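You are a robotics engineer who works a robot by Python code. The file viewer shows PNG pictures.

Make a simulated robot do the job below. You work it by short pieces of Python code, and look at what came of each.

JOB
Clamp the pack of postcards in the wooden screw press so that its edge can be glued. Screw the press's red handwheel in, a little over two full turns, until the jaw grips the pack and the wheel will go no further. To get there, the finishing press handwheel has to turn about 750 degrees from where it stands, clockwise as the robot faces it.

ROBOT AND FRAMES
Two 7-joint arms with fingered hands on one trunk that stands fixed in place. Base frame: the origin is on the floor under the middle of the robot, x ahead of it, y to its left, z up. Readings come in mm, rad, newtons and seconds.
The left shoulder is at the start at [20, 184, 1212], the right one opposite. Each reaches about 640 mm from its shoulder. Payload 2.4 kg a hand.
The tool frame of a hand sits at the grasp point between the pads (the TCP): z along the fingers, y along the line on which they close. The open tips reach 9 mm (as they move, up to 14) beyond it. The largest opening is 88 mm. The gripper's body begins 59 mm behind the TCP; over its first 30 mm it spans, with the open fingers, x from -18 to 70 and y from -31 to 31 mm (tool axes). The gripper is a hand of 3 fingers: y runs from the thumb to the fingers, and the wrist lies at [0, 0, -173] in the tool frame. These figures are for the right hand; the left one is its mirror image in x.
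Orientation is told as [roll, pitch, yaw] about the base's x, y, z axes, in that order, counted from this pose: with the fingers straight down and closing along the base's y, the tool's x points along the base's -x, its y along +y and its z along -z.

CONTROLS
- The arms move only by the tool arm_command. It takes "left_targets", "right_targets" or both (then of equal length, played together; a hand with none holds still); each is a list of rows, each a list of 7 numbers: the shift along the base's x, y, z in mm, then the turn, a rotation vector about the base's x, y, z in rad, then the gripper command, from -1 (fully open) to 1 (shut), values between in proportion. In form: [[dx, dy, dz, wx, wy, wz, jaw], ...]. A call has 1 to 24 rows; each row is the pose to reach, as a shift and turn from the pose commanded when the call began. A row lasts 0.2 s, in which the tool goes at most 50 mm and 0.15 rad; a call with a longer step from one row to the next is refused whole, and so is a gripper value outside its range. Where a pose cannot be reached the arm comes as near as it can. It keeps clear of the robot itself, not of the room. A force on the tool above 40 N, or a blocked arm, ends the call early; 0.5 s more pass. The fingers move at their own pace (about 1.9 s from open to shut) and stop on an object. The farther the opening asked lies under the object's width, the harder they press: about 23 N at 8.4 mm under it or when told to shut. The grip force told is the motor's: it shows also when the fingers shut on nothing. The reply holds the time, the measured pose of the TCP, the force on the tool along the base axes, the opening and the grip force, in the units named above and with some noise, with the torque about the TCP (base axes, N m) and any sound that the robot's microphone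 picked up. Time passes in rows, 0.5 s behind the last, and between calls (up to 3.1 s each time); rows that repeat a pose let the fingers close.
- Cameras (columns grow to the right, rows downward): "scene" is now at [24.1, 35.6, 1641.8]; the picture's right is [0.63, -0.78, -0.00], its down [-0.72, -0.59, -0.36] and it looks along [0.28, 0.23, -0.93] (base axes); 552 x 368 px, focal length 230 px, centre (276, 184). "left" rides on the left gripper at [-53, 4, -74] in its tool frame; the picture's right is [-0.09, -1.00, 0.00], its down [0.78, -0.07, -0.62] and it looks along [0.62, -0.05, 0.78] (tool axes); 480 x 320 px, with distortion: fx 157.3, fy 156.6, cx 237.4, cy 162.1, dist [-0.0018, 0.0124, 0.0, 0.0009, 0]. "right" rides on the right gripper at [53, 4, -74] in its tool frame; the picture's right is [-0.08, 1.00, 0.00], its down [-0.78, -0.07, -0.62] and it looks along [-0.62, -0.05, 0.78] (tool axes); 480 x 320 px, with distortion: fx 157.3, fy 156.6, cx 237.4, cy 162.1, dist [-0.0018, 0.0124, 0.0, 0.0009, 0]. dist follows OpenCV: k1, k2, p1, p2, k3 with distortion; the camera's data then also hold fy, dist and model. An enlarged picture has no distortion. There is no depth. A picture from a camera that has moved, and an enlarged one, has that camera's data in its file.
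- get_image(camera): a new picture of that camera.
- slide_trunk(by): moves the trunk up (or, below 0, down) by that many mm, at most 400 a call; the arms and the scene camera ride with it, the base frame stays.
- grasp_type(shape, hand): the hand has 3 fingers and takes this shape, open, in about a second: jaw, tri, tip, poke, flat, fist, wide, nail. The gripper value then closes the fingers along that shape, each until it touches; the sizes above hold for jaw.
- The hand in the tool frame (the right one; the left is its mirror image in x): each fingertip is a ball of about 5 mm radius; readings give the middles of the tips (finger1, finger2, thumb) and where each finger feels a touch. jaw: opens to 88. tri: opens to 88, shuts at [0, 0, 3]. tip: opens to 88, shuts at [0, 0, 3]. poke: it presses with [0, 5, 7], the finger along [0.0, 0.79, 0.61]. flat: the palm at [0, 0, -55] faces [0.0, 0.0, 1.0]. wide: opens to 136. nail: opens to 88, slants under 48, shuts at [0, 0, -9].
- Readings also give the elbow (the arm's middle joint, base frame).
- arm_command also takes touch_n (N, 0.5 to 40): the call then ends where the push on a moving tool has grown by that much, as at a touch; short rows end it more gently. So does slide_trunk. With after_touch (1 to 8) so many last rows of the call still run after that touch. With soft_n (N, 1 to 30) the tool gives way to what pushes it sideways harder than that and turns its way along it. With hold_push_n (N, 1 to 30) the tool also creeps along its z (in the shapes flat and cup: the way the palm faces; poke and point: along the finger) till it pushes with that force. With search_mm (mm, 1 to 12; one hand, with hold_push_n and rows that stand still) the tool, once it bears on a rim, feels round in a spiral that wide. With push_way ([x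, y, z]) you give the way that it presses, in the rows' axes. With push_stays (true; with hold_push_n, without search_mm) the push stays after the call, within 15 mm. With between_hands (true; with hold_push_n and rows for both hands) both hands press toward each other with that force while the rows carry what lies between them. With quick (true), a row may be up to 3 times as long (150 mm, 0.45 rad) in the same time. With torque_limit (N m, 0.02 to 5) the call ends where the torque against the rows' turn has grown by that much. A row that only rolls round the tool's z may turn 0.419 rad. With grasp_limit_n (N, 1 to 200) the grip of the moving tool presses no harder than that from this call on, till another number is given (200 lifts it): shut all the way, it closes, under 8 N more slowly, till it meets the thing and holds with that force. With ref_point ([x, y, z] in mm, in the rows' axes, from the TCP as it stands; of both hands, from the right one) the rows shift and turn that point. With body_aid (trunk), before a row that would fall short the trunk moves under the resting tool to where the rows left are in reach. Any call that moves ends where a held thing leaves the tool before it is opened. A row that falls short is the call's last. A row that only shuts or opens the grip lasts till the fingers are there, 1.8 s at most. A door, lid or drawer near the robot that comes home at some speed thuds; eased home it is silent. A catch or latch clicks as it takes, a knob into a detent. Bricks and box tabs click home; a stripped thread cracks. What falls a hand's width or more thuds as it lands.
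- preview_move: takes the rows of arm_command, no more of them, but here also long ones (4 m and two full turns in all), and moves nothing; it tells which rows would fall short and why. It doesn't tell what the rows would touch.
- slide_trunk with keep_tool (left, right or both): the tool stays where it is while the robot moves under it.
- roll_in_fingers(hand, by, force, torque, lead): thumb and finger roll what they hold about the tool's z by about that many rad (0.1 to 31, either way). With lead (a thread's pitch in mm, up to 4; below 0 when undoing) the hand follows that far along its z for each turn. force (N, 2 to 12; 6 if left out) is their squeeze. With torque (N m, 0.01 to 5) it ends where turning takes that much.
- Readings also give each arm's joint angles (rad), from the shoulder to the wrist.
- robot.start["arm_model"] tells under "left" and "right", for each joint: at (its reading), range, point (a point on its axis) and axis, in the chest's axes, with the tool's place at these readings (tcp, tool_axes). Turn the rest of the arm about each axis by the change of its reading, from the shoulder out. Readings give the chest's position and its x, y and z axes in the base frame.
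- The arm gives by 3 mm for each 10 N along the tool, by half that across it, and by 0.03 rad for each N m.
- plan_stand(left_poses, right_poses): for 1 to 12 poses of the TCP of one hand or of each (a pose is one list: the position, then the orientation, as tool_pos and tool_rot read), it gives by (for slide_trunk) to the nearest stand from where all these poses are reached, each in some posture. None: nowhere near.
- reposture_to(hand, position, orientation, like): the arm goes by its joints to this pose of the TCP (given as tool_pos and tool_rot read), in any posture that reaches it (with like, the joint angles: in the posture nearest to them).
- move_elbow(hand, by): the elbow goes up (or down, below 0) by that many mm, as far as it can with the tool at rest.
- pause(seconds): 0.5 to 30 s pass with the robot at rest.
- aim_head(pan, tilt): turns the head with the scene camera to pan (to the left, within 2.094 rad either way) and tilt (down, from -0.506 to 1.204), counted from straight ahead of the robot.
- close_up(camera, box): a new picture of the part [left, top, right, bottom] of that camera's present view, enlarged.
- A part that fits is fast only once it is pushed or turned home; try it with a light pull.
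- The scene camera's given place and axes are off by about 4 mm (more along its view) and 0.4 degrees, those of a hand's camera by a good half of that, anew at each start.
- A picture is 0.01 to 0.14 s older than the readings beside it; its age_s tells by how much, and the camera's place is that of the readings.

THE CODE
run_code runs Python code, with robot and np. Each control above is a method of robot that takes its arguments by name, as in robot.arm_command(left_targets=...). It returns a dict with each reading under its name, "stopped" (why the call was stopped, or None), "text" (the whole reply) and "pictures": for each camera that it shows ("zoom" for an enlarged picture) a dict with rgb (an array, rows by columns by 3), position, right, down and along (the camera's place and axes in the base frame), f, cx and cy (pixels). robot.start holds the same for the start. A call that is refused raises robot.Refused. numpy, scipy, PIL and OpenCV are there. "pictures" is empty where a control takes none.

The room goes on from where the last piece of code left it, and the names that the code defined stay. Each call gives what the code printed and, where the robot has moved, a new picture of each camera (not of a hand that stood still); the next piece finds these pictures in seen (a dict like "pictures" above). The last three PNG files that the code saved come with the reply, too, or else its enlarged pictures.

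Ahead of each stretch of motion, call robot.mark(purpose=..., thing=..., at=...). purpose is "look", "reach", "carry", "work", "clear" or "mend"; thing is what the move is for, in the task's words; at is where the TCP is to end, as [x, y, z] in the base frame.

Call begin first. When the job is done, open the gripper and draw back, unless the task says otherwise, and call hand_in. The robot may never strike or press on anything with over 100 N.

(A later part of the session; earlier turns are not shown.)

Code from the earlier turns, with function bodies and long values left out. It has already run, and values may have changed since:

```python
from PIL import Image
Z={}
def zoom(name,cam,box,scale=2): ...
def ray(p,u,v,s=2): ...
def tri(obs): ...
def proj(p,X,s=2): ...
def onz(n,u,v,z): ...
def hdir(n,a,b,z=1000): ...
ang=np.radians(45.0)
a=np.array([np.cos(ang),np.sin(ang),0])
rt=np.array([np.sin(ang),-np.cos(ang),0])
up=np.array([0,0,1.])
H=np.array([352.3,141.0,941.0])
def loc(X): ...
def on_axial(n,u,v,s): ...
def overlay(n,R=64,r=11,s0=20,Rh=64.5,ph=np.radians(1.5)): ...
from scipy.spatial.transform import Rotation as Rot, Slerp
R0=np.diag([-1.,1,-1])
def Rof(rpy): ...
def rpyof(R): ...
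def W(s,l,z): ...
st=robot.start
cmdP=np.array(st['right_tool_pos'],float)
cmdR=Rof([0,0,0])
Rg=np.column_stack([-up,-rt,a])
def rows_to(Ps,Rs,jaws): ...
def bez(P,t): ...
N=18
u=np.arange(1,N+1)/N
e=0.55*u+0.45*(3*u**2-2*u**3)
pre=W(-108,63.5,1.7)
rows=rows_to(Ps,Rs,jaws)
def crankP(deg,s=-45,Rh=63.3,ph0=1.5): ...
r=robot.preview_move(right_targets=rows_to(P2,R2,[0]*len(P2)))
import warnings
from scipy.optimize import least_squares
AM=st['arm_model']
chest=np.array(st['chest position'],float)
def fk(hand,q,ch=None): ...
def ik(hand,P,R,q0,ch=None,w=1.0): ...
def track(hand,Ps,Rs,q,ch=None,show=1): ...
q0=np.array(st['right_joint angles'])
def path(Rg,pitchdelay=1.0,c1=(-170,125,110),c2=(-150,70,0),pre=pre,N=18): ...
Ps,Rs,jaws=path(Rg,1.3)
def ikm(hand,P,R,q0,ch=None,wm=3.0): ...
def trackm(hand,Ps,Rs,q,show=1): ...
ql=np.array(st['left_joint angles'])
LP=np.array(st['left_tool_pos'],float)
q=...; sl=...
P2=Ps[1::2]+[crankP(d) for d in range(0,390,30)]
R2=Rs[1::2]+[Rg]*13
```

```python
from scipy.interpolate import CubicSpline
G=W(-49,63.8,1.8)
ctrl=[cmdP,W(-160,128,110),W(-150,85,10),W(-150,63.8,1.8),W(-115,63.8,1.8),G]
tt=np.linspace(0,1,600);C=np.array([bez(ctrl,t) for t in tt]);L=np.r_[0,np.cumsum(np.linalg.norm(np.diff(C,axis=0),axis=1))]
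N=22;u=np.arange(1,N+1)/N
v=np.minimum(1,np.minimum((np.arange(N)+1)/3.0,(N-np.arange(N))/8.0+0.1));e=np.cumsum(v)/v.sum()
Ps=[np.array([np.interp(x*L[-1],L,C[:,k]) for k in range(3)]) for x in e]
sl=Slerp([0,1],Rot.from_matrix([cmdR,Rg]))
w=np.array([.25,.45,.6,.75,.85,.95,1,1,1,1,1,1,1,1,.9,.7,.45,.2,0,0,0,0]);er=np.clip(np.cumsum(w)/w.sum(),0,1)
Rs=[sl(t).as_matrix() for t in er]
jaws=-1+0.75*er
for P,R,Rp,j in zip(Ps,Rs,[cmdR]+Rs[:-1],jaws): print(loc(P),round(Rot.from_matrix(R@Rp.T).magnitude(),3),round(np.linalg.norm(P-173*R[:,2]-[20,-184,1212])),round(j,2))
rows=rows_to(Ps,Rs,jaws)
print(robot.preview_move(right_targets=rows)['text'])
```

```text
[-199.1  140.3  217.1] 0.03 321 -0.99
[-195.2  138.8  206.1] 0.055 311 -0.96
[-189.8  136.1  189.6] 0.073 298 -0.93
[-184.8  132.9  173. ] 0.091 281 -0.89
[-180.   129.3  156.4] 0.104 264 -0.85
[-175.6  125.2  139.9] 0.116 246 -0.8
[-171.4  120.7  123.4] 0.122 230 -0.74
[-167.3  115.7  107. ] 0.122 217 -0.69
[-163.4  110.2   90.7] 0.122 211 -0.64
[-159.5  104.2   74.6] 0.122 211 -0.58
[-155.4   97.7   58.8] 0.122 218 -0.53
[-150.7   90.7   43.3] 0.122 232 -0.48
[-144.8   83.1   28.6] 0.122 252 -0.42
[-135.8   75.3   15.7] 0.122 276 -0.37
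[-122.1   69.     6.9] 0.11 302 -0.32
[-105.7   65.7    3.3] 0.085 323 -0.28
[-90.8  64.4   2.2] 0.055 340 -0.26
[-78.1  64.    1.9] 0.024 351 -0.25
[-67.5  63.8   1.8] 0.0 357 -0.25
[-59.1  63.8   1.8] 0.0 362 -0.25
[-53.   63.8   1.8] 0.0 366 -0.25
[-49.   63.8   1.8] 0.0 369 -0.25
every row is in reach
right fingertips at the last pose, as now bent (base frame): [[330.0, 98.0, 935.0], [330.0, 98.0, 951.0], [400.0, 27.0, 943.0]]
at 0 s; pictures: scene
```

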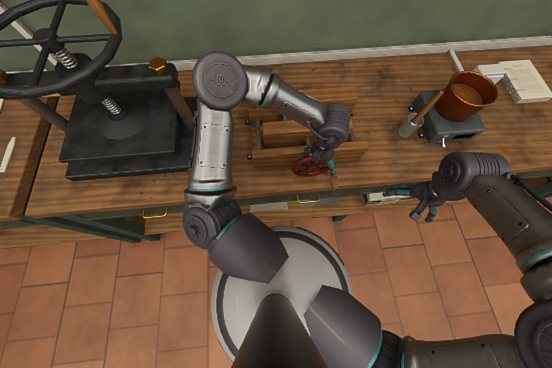

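```python
Z['jaw0']=robot.close_up(camera='scene',box=[235,105,327,166])['pictures']['zoom']
Z['rjaw0']=robot.close_up(camera='right',box=[360,90,480,200])['pictures']['zoom']
robot.mark(purpose='reach',thing="the red handwheel's crank handle",at=[float(x) for x in G])
r=robot.arm_command(right_targets=rows)
print(r['text'])
cmdP=Ps[-1].copy();cmdR=Rs[-1].copy()
print(loc(r['right_tool_pos']),Rot.from_matrix(Rof(r['right_tool_rot'])@Rg.T).as_rotvec())
zoom('s3','scene',[270,135,362,196])
zoom('l3','left',[220,0,370,100])
zoom('r3','right',[140,80,340,213])
```

```text
time_s: 4.9
left_tool_pos: [304.2, 118.6, 1090.0]
left_tool_rot: [0.0, 0.001, 0.001]
left_force: [-0.3, 0.8, 0.4]
left_wrist_torque: [-0.01, 0.0, 0.02]
left_opening: 88.0
left_gripper_force: 0.1
left_shape: jaw
left_fingertips: [[-7.9, 48.7, 3.5], [7.1, 48.8, 3.8], [0.3, -50.2, 3.1]]
left_joint angles: [2.311, 0.545, 0.876, 1.983, 2.084, 1.14, -0.469]
left_elbow: [190.0, 290.7, 1344.8]
right_tool_pos: [362.5, 60.3, 942.8]
right_tool_rot: [-0.58, -1.568, 1.361]
right_force: [-0.3, 0.4, 0.0]
right_wrist_torque: [-0.01, -0.01, 0.01]
right_opening: 54.9
right_gripper_force: 0.1
right_shape: jaw
right_fingertips: [[8.3, 31.8, 3.9], [-7.4, 31.8, 4.4], [0.0, -32.6, 3.4]]
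right_joint angles: [1.436, -0.22, 0.264, 1.532, -0.574, 1.489, -1.868]
right_elbow: [243.9, -124.2, 1155.8]
right joints allow a turn about the tool's z of: [5.411, -1.222]
trunk travel left (down, up): [-425.0, 405.0]
chest position: [1.1, 1.6, 1211.4]
chest axes: [[1.0, 0.0, -0.0003], [0.0, 1.0, -0.0001], [0.0003, 0.0001, 1.0]]
head pan, tilt: [0.682, 1.201]
[-49.9  64.3   1.8] [-0.00273629  0.00057635 -0.00439816]
s3 {'position': array([  24.2,   35.7, 1641.9]), 'right': array([ 6.307e-01, -7.761e-01, -1.000e-04]), 'down': array([-0.7234, -0.5878, -0.3621]), 'along': array([ 0.281 ,  0.2285, -0.9321]), 'f': 1377.5, 'cx': 36.0, 'cy': 295.0, 'age_s': 0.106, 'rgb': (368, 552, 3)}
l3 {'position': array([ 357. ,  122.3, 1165.5]), 'right': array([ 8.560e-02, -9.964e-01,  5.000e-04]), 'down': array([-0.7805, -0.0668,  0.6215]), 'along': array([-0.6192, -0.0536, -0.7835]), 'f': 507.7, 'cx': 56.1, 'cy': 519.3, 'age_s': 0.116, 'rgb': (320, 480, 3)}
r3 {'position': array([305.7,  10.2, 890.3]), 'right': array([-0.7028,  0.7065,  0.0839]), 'down': array([-0.3934, -0.4842,  0.7816]), 'along': array([0.5928, 0.5162, 0.6181]), 'f': 376.8, 'cx': 234.1, 'cy': 197.4, 'age_s': 0.118, 'rgb': (320, 480, 3)}
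at 5 s; pictures: scene, right, s3.png, l3.png, r3.png
```

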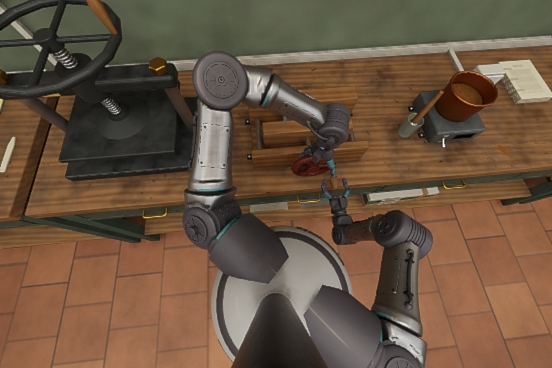

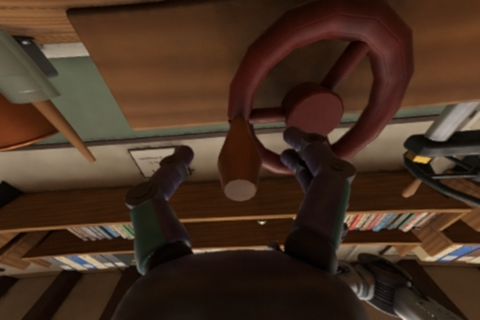

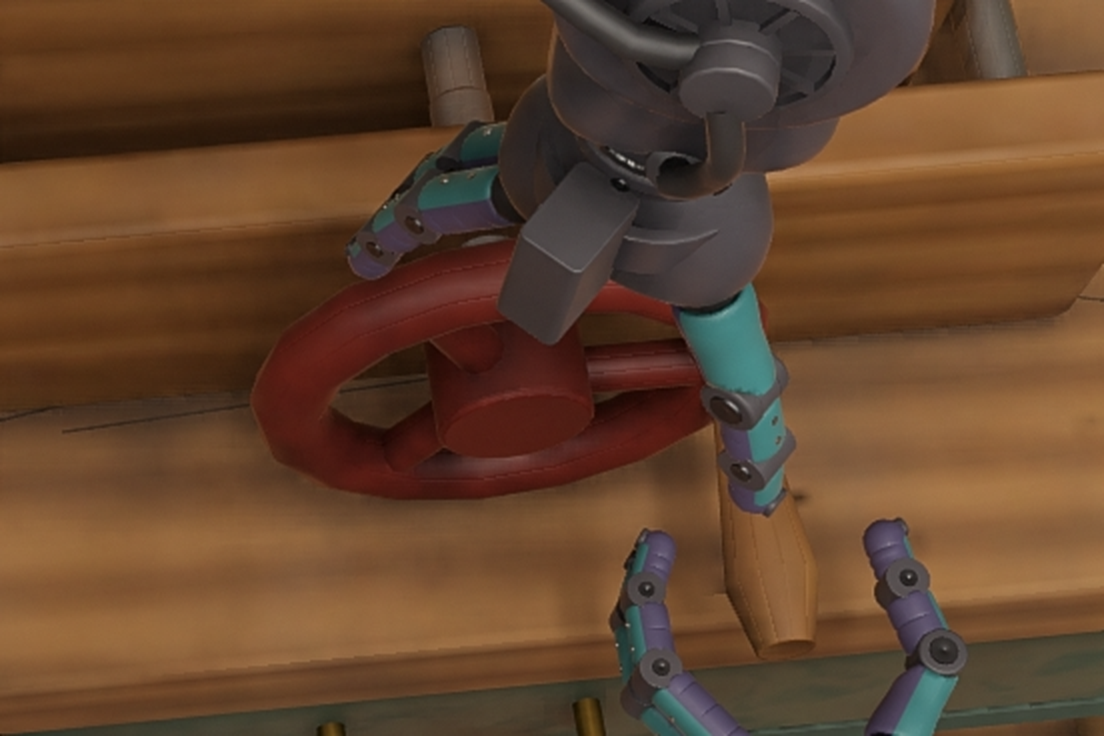

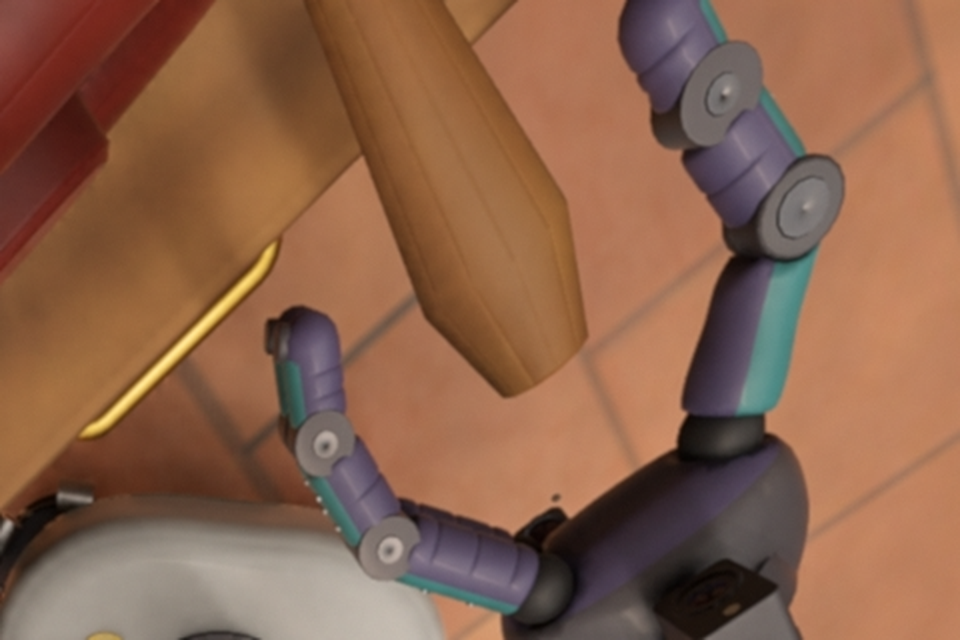

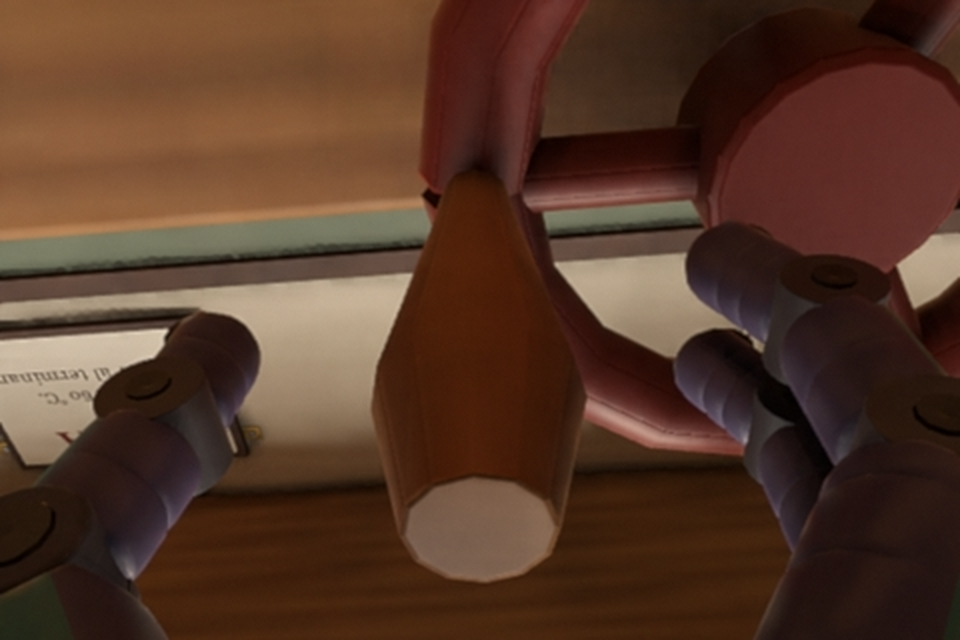

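```python
p=zoom('r4','right',[200,0,440,180])
print('tip',[ (loc(x),e) for x,e in [tri([('r3',482,529),('r1',98,327),('l3',547,368)]),tri([('r3',482,529),('r1',98,327)]),tri([('r3',482,529),('l3',547,368)])]])
p=zoom('r5','right',[270,70,360,140])
```

```text
r4 {'position': array([305.7,  10.2, 890.3]), 'right': array([-0.7028,  0.7065,  0.0839]), 'down': array([-0.3934, -0.4842,  0.7816]), 'along': array([0.5928, 0.5162, 0.6181]), 'f': 281.6, 'cx': 97.6, 'cy': 287.7, 'age_s': 0.118, 'rgb': (320, 480, 3)}
tip [(array([-76.9,  63.9,   3.1]), [1.1, 0.7, 1.5]), (array([-77.7,  63.3,   3. ]), [0.4, 0.4]), (array([-74.5,  63.6,   7.2]), [0.5, 0.5])]
r5 {'position': array([305.7,  10.2, 890.3]), 'right': array([-0.7028,  0.7065,  0.0839]), 'down': array([-0.3934, -0.4842,  0.7816]), 'along': array([0.5928, 0.5162, 0.6181]), 'f': 715.8, 'cx': -111.4, 'cy': 420.5, 'age_s': 0.118, 'rgb': (320, 480, 3)}
at 5 s; pictures: r4.png, r5.png
```

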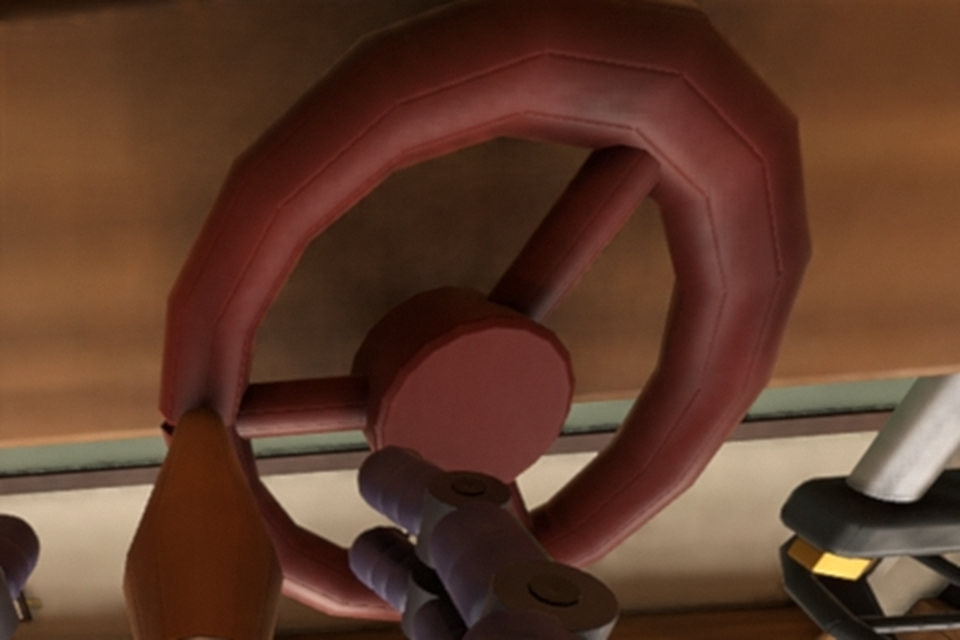

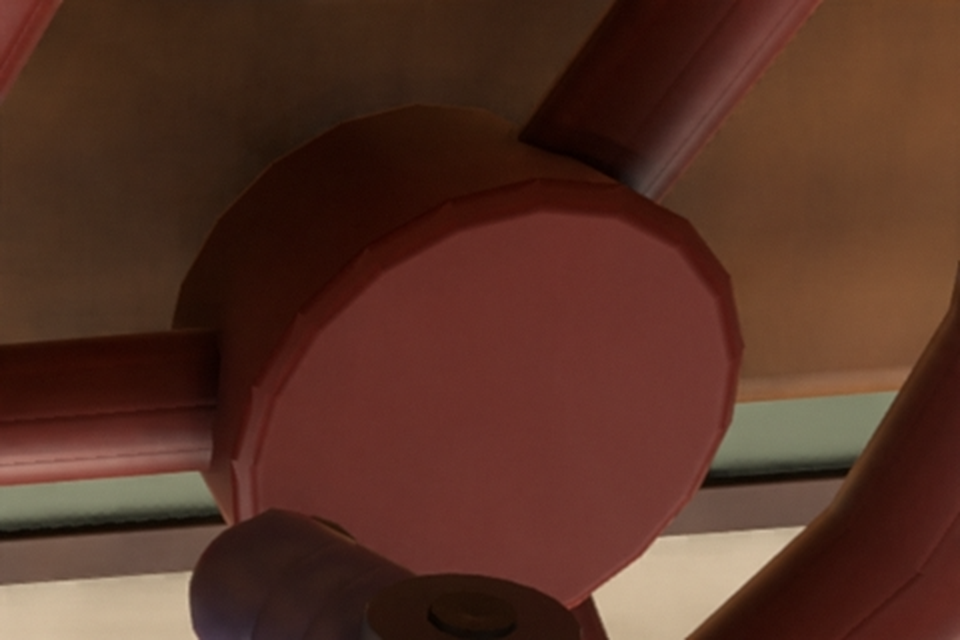

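```python
def circfit(P):
    P=np.array(P);A=np.c_[2*P,np.ones(len(P))];s=np.linalg.lstsq(A,(P**2).sum(1),rcond=None)[0]
    return s[:2],np.sqrt(s[2]+s[:2]@s[:2])
hp=[(258,470),(270,400),(315,335),(380,275),(460,228),(545,207),(620,213),(680,245),(720,295),(735,355),(730,420),(700,490),(655,545),(590,595)]
c,rad=circfit([on_axial('r5',*p,0)[1:] for p in hp]);print(c,rad)
hub5=proj(Z['r5'],W(0,*c));print(hub5)
print(tri([('r5',*hub5),('r1',452,324)]),loc(tri([('r5',*hub5),('r1',452,324)])[0]))
# bundle: hub, tip, with camera mount errors
obs={'hub':[('r5',*hub5,2),('r1',452,324,3),('s1',517,425,2),('l1',398,193,5)],
     'tip':[('r3',482,529,2),('r1',98,327,2),('s1',785,650,2),('l1',793,276,2)],
     'bulge':[('r3',479,400,5),('r1',138,377,3),('s1',771,581,4),('l1',754,195,3)],
     'base':[('r3',478,190,6),('r1',240,506,3)]}
def model(x):
    h=x[:3];an=x[3];A=np.array([np.cos(an),np.sin(an),0]);Rr=np.array([np.sin(an),-np.cos(an),0])
    c=h+x[4]*(np.cos(x[5])*Rr+np.sin(x[5])*up)
    return {'hub':h,'tip':c+A*x[6],'bulge':c+A*x[7],'base':c+A*x[8]}
def res(x):
    M=model(x);out=[]
    for k,l in obs.items():
        for n,u,v,sg in l:
            p=Z[n];i={'s':0,'r':1,'l':2}[n[0]];e=x[9+6*i:15+6*i]
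            B=np.column_stack([p['right'],p['down'],p['along']])
            d=Rot.from_rotvec(e[3:]).apply(B.T@(M[k]-p['position'])-e[:3])
            out+=[((p['cx']+p['f']*d[0]/d[2])*2-u)/sg,((p['cy']+p['f']*d[1]/d[2])*2-v)/sg]
    for i,sc in enumerate([1,.55,.55]):
        e=x[9+6*i:15+6*i];out+=list(e[:3]/(np.array([2.3,2.3,4])*sc))+list(e[3:]/(0.004*sc))
    out.append((x[3]-np.radians(45))/0.006)
    return np.array(out)
x0=np.r_[H,ang,63.5,0.03,-76,-56,4,np.zeros(18)]
s=least_squares(res,x0);cov=np.linalg.inv(s.jac.T@s.jac)
print(loc(s.x[:3]),np.degrees(s.x[3]),s.x[4],np.degrees(s.x[5]),s.x[6:9],np.sqrt(np.diag(cov))[:9].round(3),s.cost)
print({k:loc(v) for k,v in model(s.x).items()});print(s.x[9:].reshape(3,6).round(4))
```

```text
[-0.62239267  7.93918308] 21.075101476612474
[487.79556621 450.02533082]
(array([349.6, 136.1, 946.5]), [0.4, 0.4]) [-5.4  1.6  5.5]
[-4.5  0.7  5.8] 44.893841886139356 62.301321235773884 -1.636639113223521 [-72.71259848 -52.43180271   7.28458963] [0.575 1.015 0.631 0.005 0.514 0.009 0.611 0.699 1.26 ] 3.8156961639346187
{'hub': array([-4.5,  0.7,  5.8]), 'tip': array([-77.3,  62.9,   4. ]), 'bulge': array([-57. ,  62.9,   4. ]), 'base': array([ 2.7, 63. ,  4. ])}
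[[ 1.0492e+00  8.7060e-01 -2.7038e+00  2.0000e-03 -2.7000e-03  1.0000e-04]
 [ 5.2800e-02  9.1600e-02 -1.1850e+00  3.0000e-04 -9.0000e-04 -1.1000e-03]
 [-5.2400e-02  9.0040e-01  2.6697e+00  8.0000e-04  1.0000e-04 -1.0000e-04]]
at 5 s; pictures: none, as the robot has not moved
```

```python
Cc=np.array([0.7,5.7]); Rh=62.3; ph0=-1.4; s_tcp=-48.5
def crankP(deg,s=None,R=None,C=None):
    s=s_tcp if s is None else s;R=Rh if R is None else R;C=Cc if C is None else C
    t=np.radians(ph0-deg);return W(s,C[0]+R*np.cos(t),C[1]+R*np.sin(t))
def L3(v): v=np.array(v,float);return np.array([v@a,v@rt,v@up])
def report(r):
    p=loc(r['right_tool_pos']);d=p[1:]-Cc;th=np.arctan2(d[1],d[0]);F=L3(r['right_force'])
    er=np.array([np.cos(th),np.sin(th)]);et=np.array([np.sin(th),-np.cos(th)])
    print('stopped',r['stopped'],'| pos',p,'cmd',loc(cmdP),'turn mod360',round((ph0-np.degrees(th))%360,1),'rad',round(np.linalg.norm(d),1))
    print('F axial %.1f radial %.1f tangential(cw) %.1f'%(F[0],F[1:]@er,F[1:]@et),'T',L3(r['right_wrist_torque']).round(2),'rot',L3(Rot.from_matrix(Rof(r['right_tool_rot'])@Rg.T).as_rotvec()).round(3))
    print('\n'.join(l for l in r['text'].split('\n') if not l.startswith(('left','chest','head','trunk'))))
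P=crankP(0)
robot.mark(purpose='reach',thing="the red handwheel's crank handle",at=[float(x) for x in P])
r=robot.arm_command(right_targets=rows_to([P]*3,[Rg]*3,[0.0,1,1]),grasp_limit_n=14)
cmdP=P.copy();cmdR=Rg.copy();report(r)
zoom('l4','left',[220,0,370,100])
zoom('r6','right',[140,80,340,213])
```

```text
stopped None | pos [-48.5  63.4   4.2] cmd [-48.5  63.    4.2] turn mod360 360.0 rad 62.7
F axial 1.4 radial -0.8 tangential(cw) 0.3 T [ 0.01 -0.01  0.04] rot [-0.    -0.001 -0.   ]
time_s: 7.6
right_tool_pos: [362.8, 61.9, 945.2]
right_tool_rot: [-0.23, -1.57, 1.015]
right_force: [0.4, 1.6, -0.3]
right_mean force: [0.13, 1.51, 0.02]
right_wrist_torque: [0.0, 0.01, 0.04]
right_opening: 16.5
right_gripper_force: 12.0
right_shape: jaw
right_fingertips: [[7.8, 12.1, 2.4], [-7.5, 13.4, 4.5], [0.2, -14.5, 3.1]]
right_touch: [[5.8, 9.7, 2.7], [-6.2, 10.5, 2.3], [0.1, -12.4, 2.0]]
right_joint angles: [1.447, -0.223, 0.269, 1.541, -0.569, 1.487, -1.871]
right_elbow: [248.4, -124.1, 1156.7]
right joints allow a turn about the tool's z of: [5.411, -1.222]
l4 {'position': array([ 357.1,  122.5, 1165.4]), 'right': array([ 8.560e-02, -9.964e-01,  7.000e-04]), 'down': array([-0.7804, -0.0666,  0.6216]), 'along': array([-0.6193, -0.0538, -0.7834]), 'f': 507.7, 'cx': 56.1, 'cy': 519.3, 'age_s': 0.12, 'rgb': (320, 480, 3)}
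r6 {'position': array([304.9,  13.6, 892.1]), 'right': array([-0.7033,  0.7058,  0.0852]), 'down': array([-0.3914, -0.4844,  0.7824]), 'along': array([0.5936, 0.5169, 0.6168]), 'f': 376.8, 'cx': 234.1, 'cy': 197.4, 'age_s': 0.122, 'rgb': (320, 480, 3)}
at 8 s; pictures: scene, right, l4.png, r6.png
```

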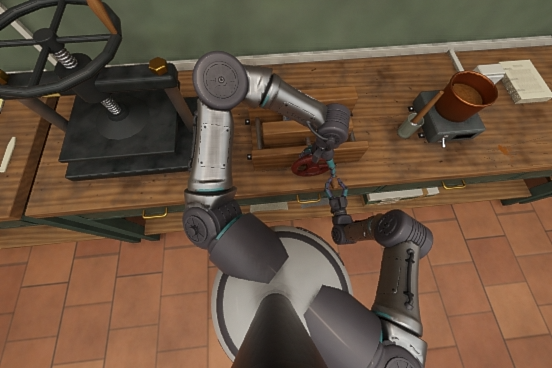

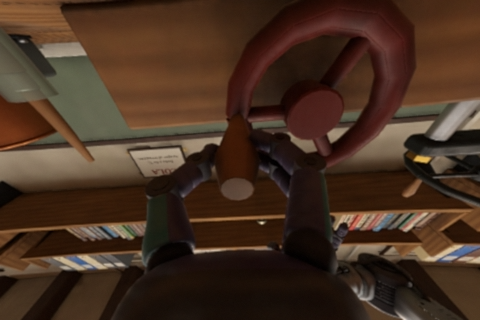

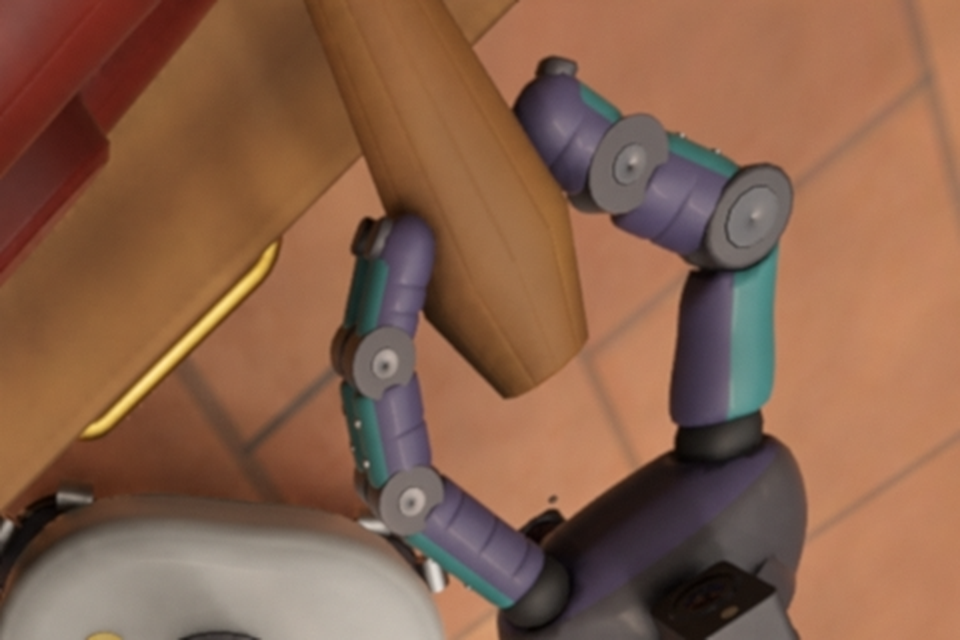

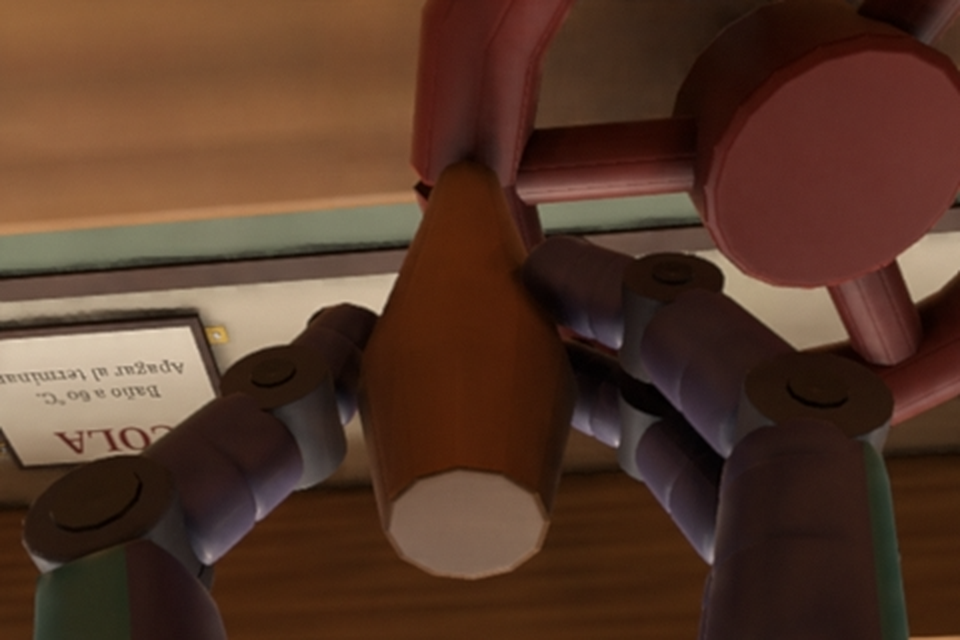

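```python
def crank(degs,sfun=None,jaw=1,**kw):
    global cmdP
    Ps=[crankP(d,s=None if sfun is None else sfun(d)) for d in degs]
    robot.mark(purpose='work',thing="the press's red handwheel",at=[float(x) for x in Ps[-1]])
    r=robot.arm_command(right_targets=rows_to(Ps,[Rg]*len(Ps),[jaw]*len(Ps)),**kw)
    cmdP=Ps[-1].copy();report(r);return r
r=crank([4,12,22,33,45,57,69,80,90],sfun=lambda d:-48.5+d/360*2)
zoom('s5','scene',[270,135,362,196])
zoom('r7','right',[120,80,360,300])
```

```text
stopped stopped in row 7 (right hand): the held thing left the tool; the commanded pose is now the measured one | pos [-48.6  47.1 -37.6] cmd [-48.   -0.8 -56.6] turn mod360 41.6 rad 63.5
F axial -0.1 radial 0.7 tangential(cw) -0.2 T [-0.01  0.    0.  ] rot [-0.001 -0.003 -0.002]
time_s: 9.3
right_tool_pos: [351.2, 73.3, 903.4]
right_tool_rot: [-0.406, -1.568, 1.189]
right_force: [0.4, -0.5, -0.3]
right_wrist_torque: [-0.01, -0.01, 0.0]
right_opening: 0.1
right_gripper_force: 4.8
right_shape: jaw
right_fingertips: [[8.2, 2.1, 3.2], [-8.2, 3.1, 2.9], [-0.3, -4.8, 2.1]]
right_joint angles: [1.241, -0.222, 0.291, 1.323, -0.63, 1.433, -1.906]
right_elbow: [231.7, -126.3, 1111.8]
right joints allow a turn about the tool's z of: [5.236, -1.222]
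stopped in row 7 (right hand): the held thing left the tool; the commanded pose is now the measured one
s5 {'position': array([  24.4,   35.6, 1641.9]), 'right': array([ 6.306e-01, -7.761e-01, -2.000e-04]), 'down': array([-0.7235, -0.5878, -0.362 ]), 'along': array([ 0.2808,  0.2285, -0.9322]), 'f': 1377.5, 'cx': 36.0, 'cy': 295.0, 'age_s': 0.109, 'rgb': (368, 552, 3)}
r7 {'position': array([294.2,  24.4, 851.4]), 'right': array([-0.7029,  0.7065,  0.0833]), 'down': array([-0.3929, -0.4832,  0.7824]), 'along': array([0.593 , 0.5172, 0.6172]), 'f': 228.6, 'cx': 236.5, 'cy': 119.7, 'age_s': 0.121, 'rgb': (320, 480, 3)}
at 9 s; pictures: scene, right, s5.png, r7.png
```

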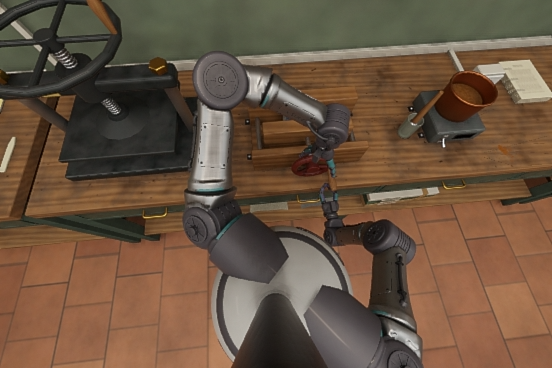

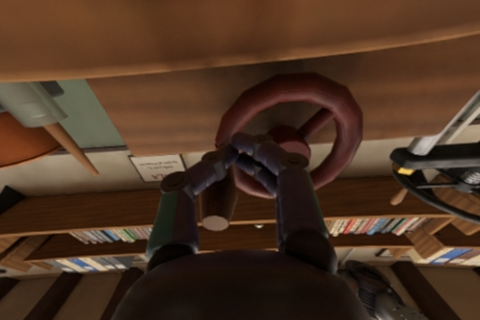

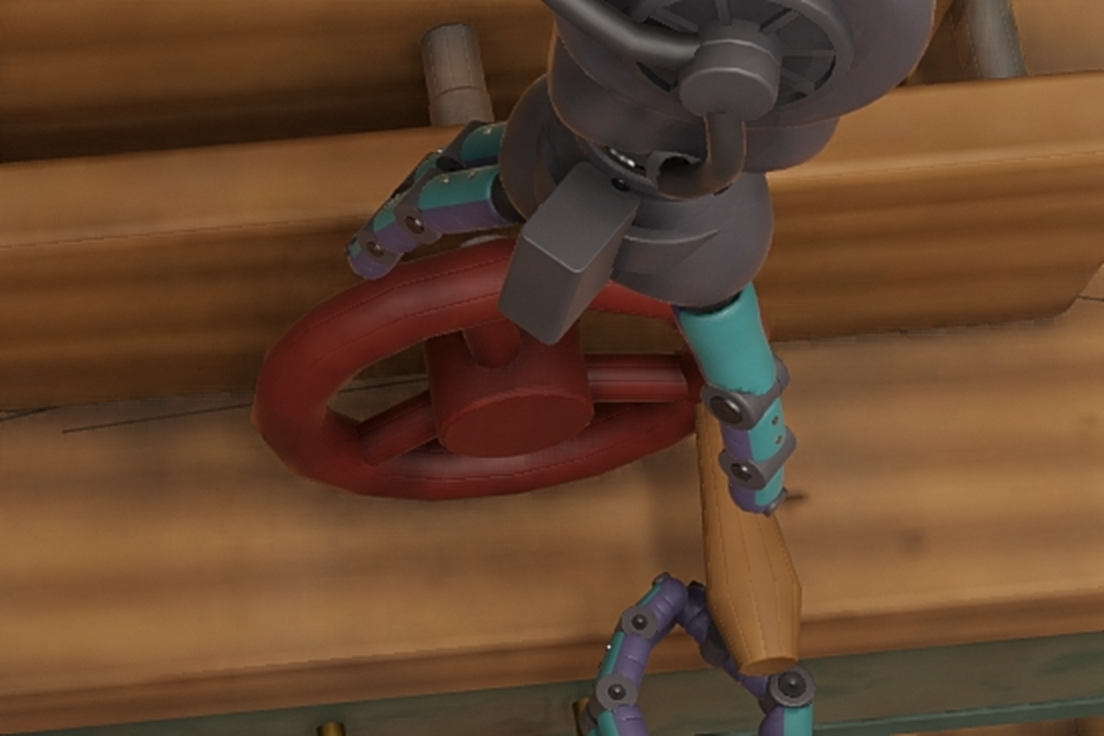

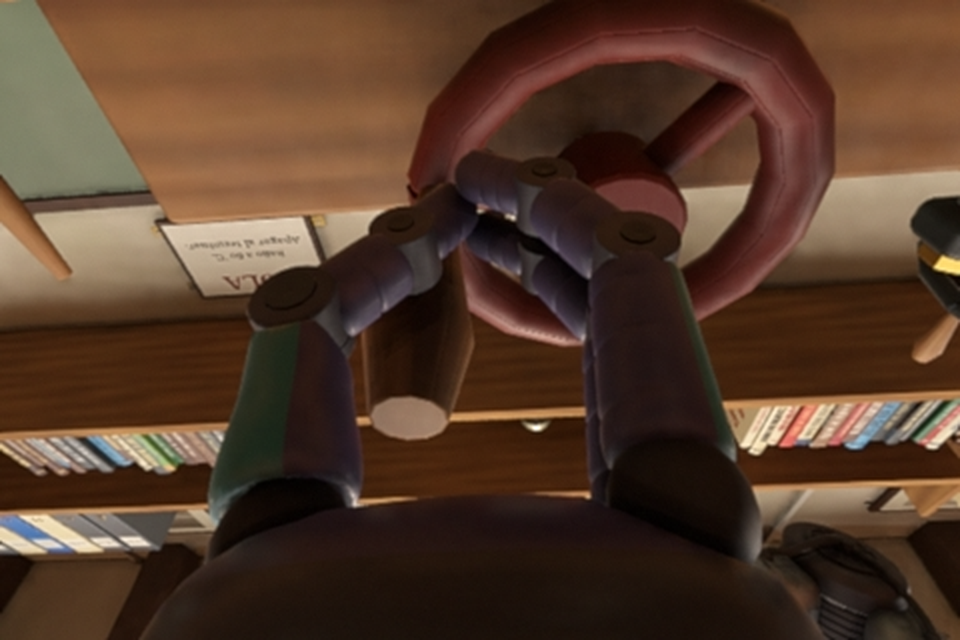

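```python
cmdP=np.array(r['right_tool_pos'],float);cmdR=Rof(r['right_tool_rot']);rlast=r
zoom('s6','scene',[295,165,365,225])
zoom('l6','left',[230,0,380,120])
zoom('r8','right',[0,0,480,320])
```

```text
s6 {'position': array([  24.4,   35.6, 1641.9]), 'right': array([ 6.306e-01, -7.761e-01, -2.000e-04]), 'down': array([-0.7235, -0.5878, -0.362 ]), 'along': array([ 0.2808,  0.2285, -0.9322]), 'f': 1408.2, 'cx': -55.2, 'cy': 116.5, 'age_s': 0.109, 'rgb': (368, 552, 3)}
l6 {'position': array([ 357.2,  123. , 1165.6]), 'right': array([ 0.0872, -0.9962,  0.0015]), 'down': array([-0.781 , -0.0674,  0.6208]), 'along': array([-0.6183, -0.0552, -0.784 ]), 'f': 422.9, 'cx': 60.2, 'cy': 432.6, 'age_s': 0.12, 'rgb': (320, 480, 3)}
r8 {'position': array([294.2,  24.4, 851.4]), 'right': array([-0.7029,  0.7065,  0.0833]), 'down': array([-0.3929, -0.4832,  0.7824]), 'along': array([0.593 , 0.5172, 0.6172]), 'f': 158.3, 'cx': 238.5, 'cy': 161.9, 'age_s': 0.121, 'rgb': (320, 480, 3)}
at 9 s; pictures: s6.png, l6.png, r8.png
```

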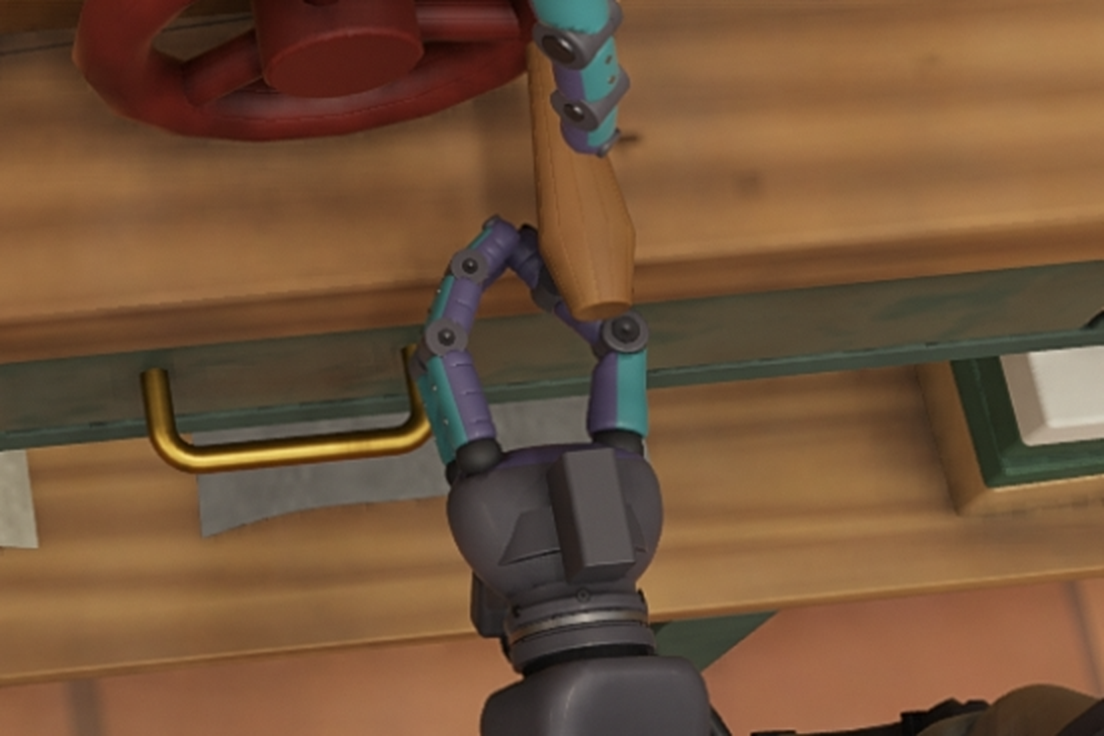

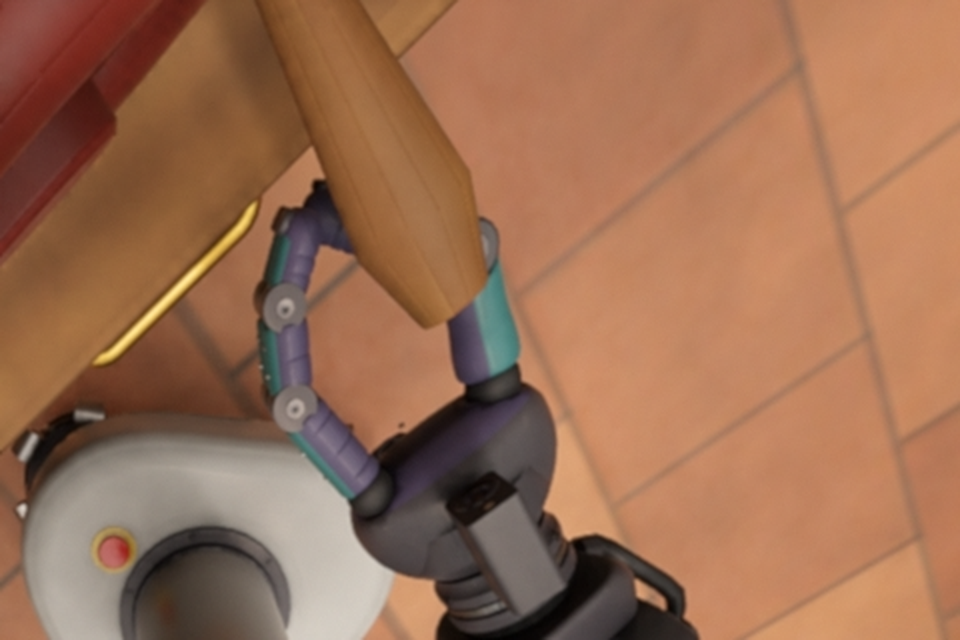

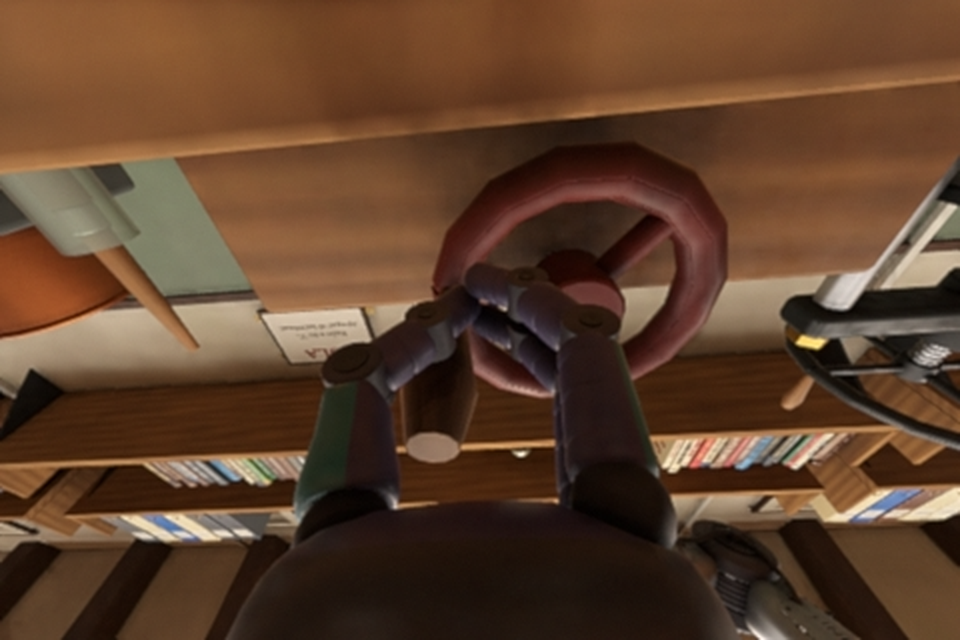

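```python
E=s.x[9:].reshape(3,6).copy()
def ray(p,u,v,s=2,cam=None):
    u=u/s;v=v/s
    B=np.column_stack([p['right'],p['down'],p['along']])
    d=np.array([(u-p['cx'])/p['f'],(v-p['cy'])/p['f'],1.0]);o=np.array(p['position'],float)
    if cam is not None:
        e=E[cam];d=Rot.from_rotvec(e[3:]).inv().apply(d);o=o+B@e[:3]
    d=B@d;return o,d/np.linalg.norm(d)
cid=lambda n:{'s':0,'r':1,'l':2}[n[0]]
def tri(obs):
    A=np.zeros((3,3));b=np.zeros(3);R=[]
    for n,u,v in obs:
        o,d=ray(Z[n],u,v,cam=cid(n));M=np.eye(3)-np.outer(d,d);A+=M;b+=M@o;R.append((o,M))
    x=np.linalg.solve(A,b)
    return x.round(1),[round(float(np.linalg.norm(M@(x-o))),1) for o,M in R]
def onplane(n,u,v,P0,nrm):
    o,d=ray(Z[n],u,v,cam=cid(n));return o+d*((P0-o)@nrm)/(d@nrm)
tool=lambda X:(cmdR.T@(np.array(X)-cmdP)).round(1)
t,e=tri([('s6',604,310),('l6',457,306),('r7',409,417)]);p=loc(t);print('tip',p,e,'turn',ph0-np.degrees(np.arctan2(p[2]-Cc[1],p[1]-Cc[0])),np.hypot(*(p[1:]-Cc)))
for nm,o in {'f2 dist':[('s6',470,266),('l6',285,308)],'f2 mid':[('s6',447,337),('l6',296,409)],'f2 base':[('s6',478,457),('l6',372,495)],'th base':[('s6',617,445),('l6',495,385)],'block':[('s6',563,452),('l6',447,505)],'block2':[('s6',612,448),('l6',498,470)],'block rear':[('s6',585,570),('l6',520,615)]}.items():
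    t,e=tri(o);print(nm,tool(t),e)
x0p=lambda x:cmdP+cmdR[:,0]*x
for nm,uv,x in [('th mid',(625,328),-7),('th dist',(546,293),-6),('th in',(592,385),0),('th out',(648,335),0),('f in',(472,365),-8),('f in2',(482,290),-8),('palm',(545,447),-5),('body r',(663,510),0),('body l',(448,510),0),('wrist r',(712,715),0),('wrist l',(480,715),0)]:
    print(nm,tool(onplane('s6',*uv,x0p(x),cmdR[:,0])))
# bench edge
for sax in (-34,-38,-42): print(sax,[loc(onplane('r8',*uv,W(sax,0,0),a)).tolist() for uv in [(0,174),(480,128),(958,80)]])
for z in (854,858,862): print(z,[loc(onplane('s6',*uv,np.array([0,0,z]),up)).tolist() for uv in [(0,312),(1100,220)]],[loc(onplane('l6',*uv,np.array([0,0,z]),up)).tolist() for uv in [(0,452),(455,0)]])
```

```text
tip [-76.4  61.3  -9. ] [0.9, 0.1, 0.8] turn 12.235112709017312 62.3574374072572
f2 dist [-11.4  14.6  -5.9] [0.6, 0.6]
f2 mid [-12.8  24.7 -26.2] [0.5, 0.5]
f2 base [ -7.7  20.5 -59.6] [0.2, 0.2]
th base [ -1.5 -19.3 -58.3] [0.1, 0.1]
block [-30.2   5.8 -66.3] [2.0, 2.0]
block2 [-30.1  -7.7 -66.7] [1.5, 1.5]
block rear [ -39.     6.4 -100.6] [0.1, 0.1]
th mid [ -7.  -26.4 -26.9]
th dist [ -6.   -6.9 -14.2]
th in [  0.  -16.2 -40.2]
th out [  0.  -34.5 -27.3]
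f in [ -8.   17.7 -33.5]
f in2 [ -8.   11.1 -12.2]
palm [ -5.    1.4 -57.8]
body r [  0.  -28.6 -77.3]
body l [  0.   29.5 -71.4]
wrist r [  -0.   -30.3 -133.8]
wrist l [   0.    30.8 -127.6]
-34 [[-34.0, 169.4, -80.0], [-34.0, 41.5, -79.8], [-34.0, -67.0, -80.1]]
-38 [[-38.0, 163.7, -80.5], [-38.0, 41.5, -80.3], [-38.0, -62.2, -80.5]]
-42 [[-42.0, 158.1, -80.9], [-42.0, 41.5, -80.7], [-42.0, -57.4, -81.0]]
854 [[-33.5, -93.0, -87.0], [-38.5, 240.5, -87.0]] [[-37.4, -59.9, -87.0], [-36.8, 106.5, -87.0]]
858 [[-34.9, -93.3, -83.0], [-39.8, 238.5, -83.0]] [[-37.0, -58.9, -83.0], [-36.4, 105.3, -83.0]]
862 [[-36.3, -93.6, -79.0], [-41.2, 236.5, -79.0]] [[-36.7, -58.0, -79.0], [-36.1, 104.1, -79.0]]
at 9 s; pictures: none, as the robot has not moved
```

```python
def handpts(op=0):
    # spheres (tool frame) for the hand; op = opening in mm
    S=[];k=op/55.
    def chain(x,pts,rs):
        for (p,q,r0,r1) in zip(pts[:-1],pts[1:],rs[:-1],rs[1:]):
            for t in np.linspace(0,1,9): S.append([x,p[0]+(q[0]-p[0])*t,p[1]+(q[1]-p[1])*t,r0+(r1-r0)*t])
    for x in (-8,8): chain(x,[(20.5,-59.6),(24.7+14*k,-26-4*k),(14.6+22*k,-6-4*k),(4+28*k,3)],[7,6.5,6,5])
    chain(0,[(-19.3,-58.3),(-26.4-16*k,-27-4*k),(-15-21*k,-7-3*k),(-5-27*k,3)],[8,8,6.5,5.5])
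    nf=len(S)
    for y in np.linspace(-13,13,7):
        for z in (-73,-80): S.append([0,y,z,18])
    for z in (-100,-115): S.append([0,0,z,22])
    for z in (-130,-145): S.append([0,0,z,33])
    S.append([0,0,-173,52])
    for z in (-72,-85,-97): S.append([-30,0,z,10])
    for x in (30,45,58): S.append([x,4,-76,16])
    return np.array(S),nf
def Rside(th):
    th=np.radians(th);z=np.cos(th)*a-np.sin(th)*rt;return np.column_stack([np.cross(up,z),up,z])
B=np.column_stack([a,rt,up])
def hrad(sx): return np.interp(sx,[-77,-57,3],[8,13,6])
def clear_handle(Q,rad,hc,adv=0):
    ss=np.linspace(-77,3,81);d=np.hypot(Q[:,1]-hc[0],Q[:,2]-hc[1])
    D=np.hypot(np.maximum(d[:,None]-hrad(ss)[None],0),Q[:,0:1]-adv-ss[None])
    return (D.min(1)-rad)
def clear_bench(Q,rad):
    return np.hypot(np.maximum(-37-Q[:,0],0),np.maximum(Q[:,2]+80,0))-rad
S,nf=handpts(0)
import matplotlib
```

```text
Traceback (most recent call last):
  File "code17", line 30, in <module>
    import matplotlib
ModuleNotFoundError: No module named 'matplotlib'
at 9 s; pictures: none, as the robot has not moved
```

```python
S,nf=handpts(0)
from scipy import ndimage
for th in (55,65,75):
  for sc,adv in ((-50,0),(-54,0),(-54,10)):
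    R=Rside(th);Q=(B.T@R@(S[:,:3]-[0,0,-30]).T).T+[sc,0,0]
    g=np.arange(-30,31,1.0)
    M=np.array([[clear_handle(Q,S[:,3],(l,z),adv).min()>0 for l in g] for z in g])
    lab,_=ndimage.label(M);m=lab==lab[30,30] if M[30,30] else M&False
    zz,ll=np.nonzero(m)
    cb=clear_bench(Q+[0,0,-56.6],S[:,3])
    print(th,sc,adv,'play lat',(g[ll].min(),g[ll].max()) if len(ll) else None,'z',(g[zz].min(),g[zz].max()) if len(ll) else None,'bench clear fingers %.1f body %.1f'%(cb[:nf].min(),cb[nf:].min()))
# gap of the jaw
for n in ('jaw0','rjaw0'):
    Image.fromarray(Z[n]['rgb']).resize((Z[n]['rgb'].shape[1]*2,Z[n]['rgb'].shape[0]*2),Image.LANCZOS).save(n+'.png')
```

```text
55 -50 0 play lat (np.float64(-7.0), np.float64(8.0)) z (np.float64(-4.0), np.float64(4.0)) bench clear fingers -1.2 body 16.5
55 -54 0 play lat (np.float64(-7.0), np.float64(9.0)) z (np.float64(-4.0), np.float64(5.0)) bench clear fingers 1.8 body 18.6
55 -54 10 play lat (np.float64(-4.0), np.float64(13.0)) z (np.float64(-5.0), np.float64(4.0)) bench clear fingers 1.8 body 18.6
65 -50 0 play lat (np.float64(-9.0), np.float64(10.0)) z (np.float64(-4.0), np.float64(4.0)) bench clear fingers 0.6 body 13.7
65 -54 0 play lat (np.float64(-9.0), np.float64(11.0)) z (np.float64(-4.0), np.float64(5.0)) bench clear fingers 4.0 body 14.6
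65 -54 10 play lat (np.float64(-7.0), np.float64(13.0)) z (np.float64(-5.0), np.float64(4.0)) bench clear fingers 4.0 body 14.6
75 -50 0 play lat (np.float64(-11.0), np.float64(11.0)) z (np.float64(-5.0), np.float64(4.0)) bench clear fingers 2.8 body 3.2
75 -54 0 play lat (np.float64(-10.0), np.float64(12.0)) z (np.float64(-4.0), np.float64(5.0)) bench clear fingers 6.6 body 6.9
75 -54 10 play lat (np.float64(-9.0), np.float64(14.0)) z (np.float64(-5.0), np.float64(4.0)) bench clear fingers 6.6 body 6.9
at 9 s; pictures: jaw0.png, rjaw0.png
```

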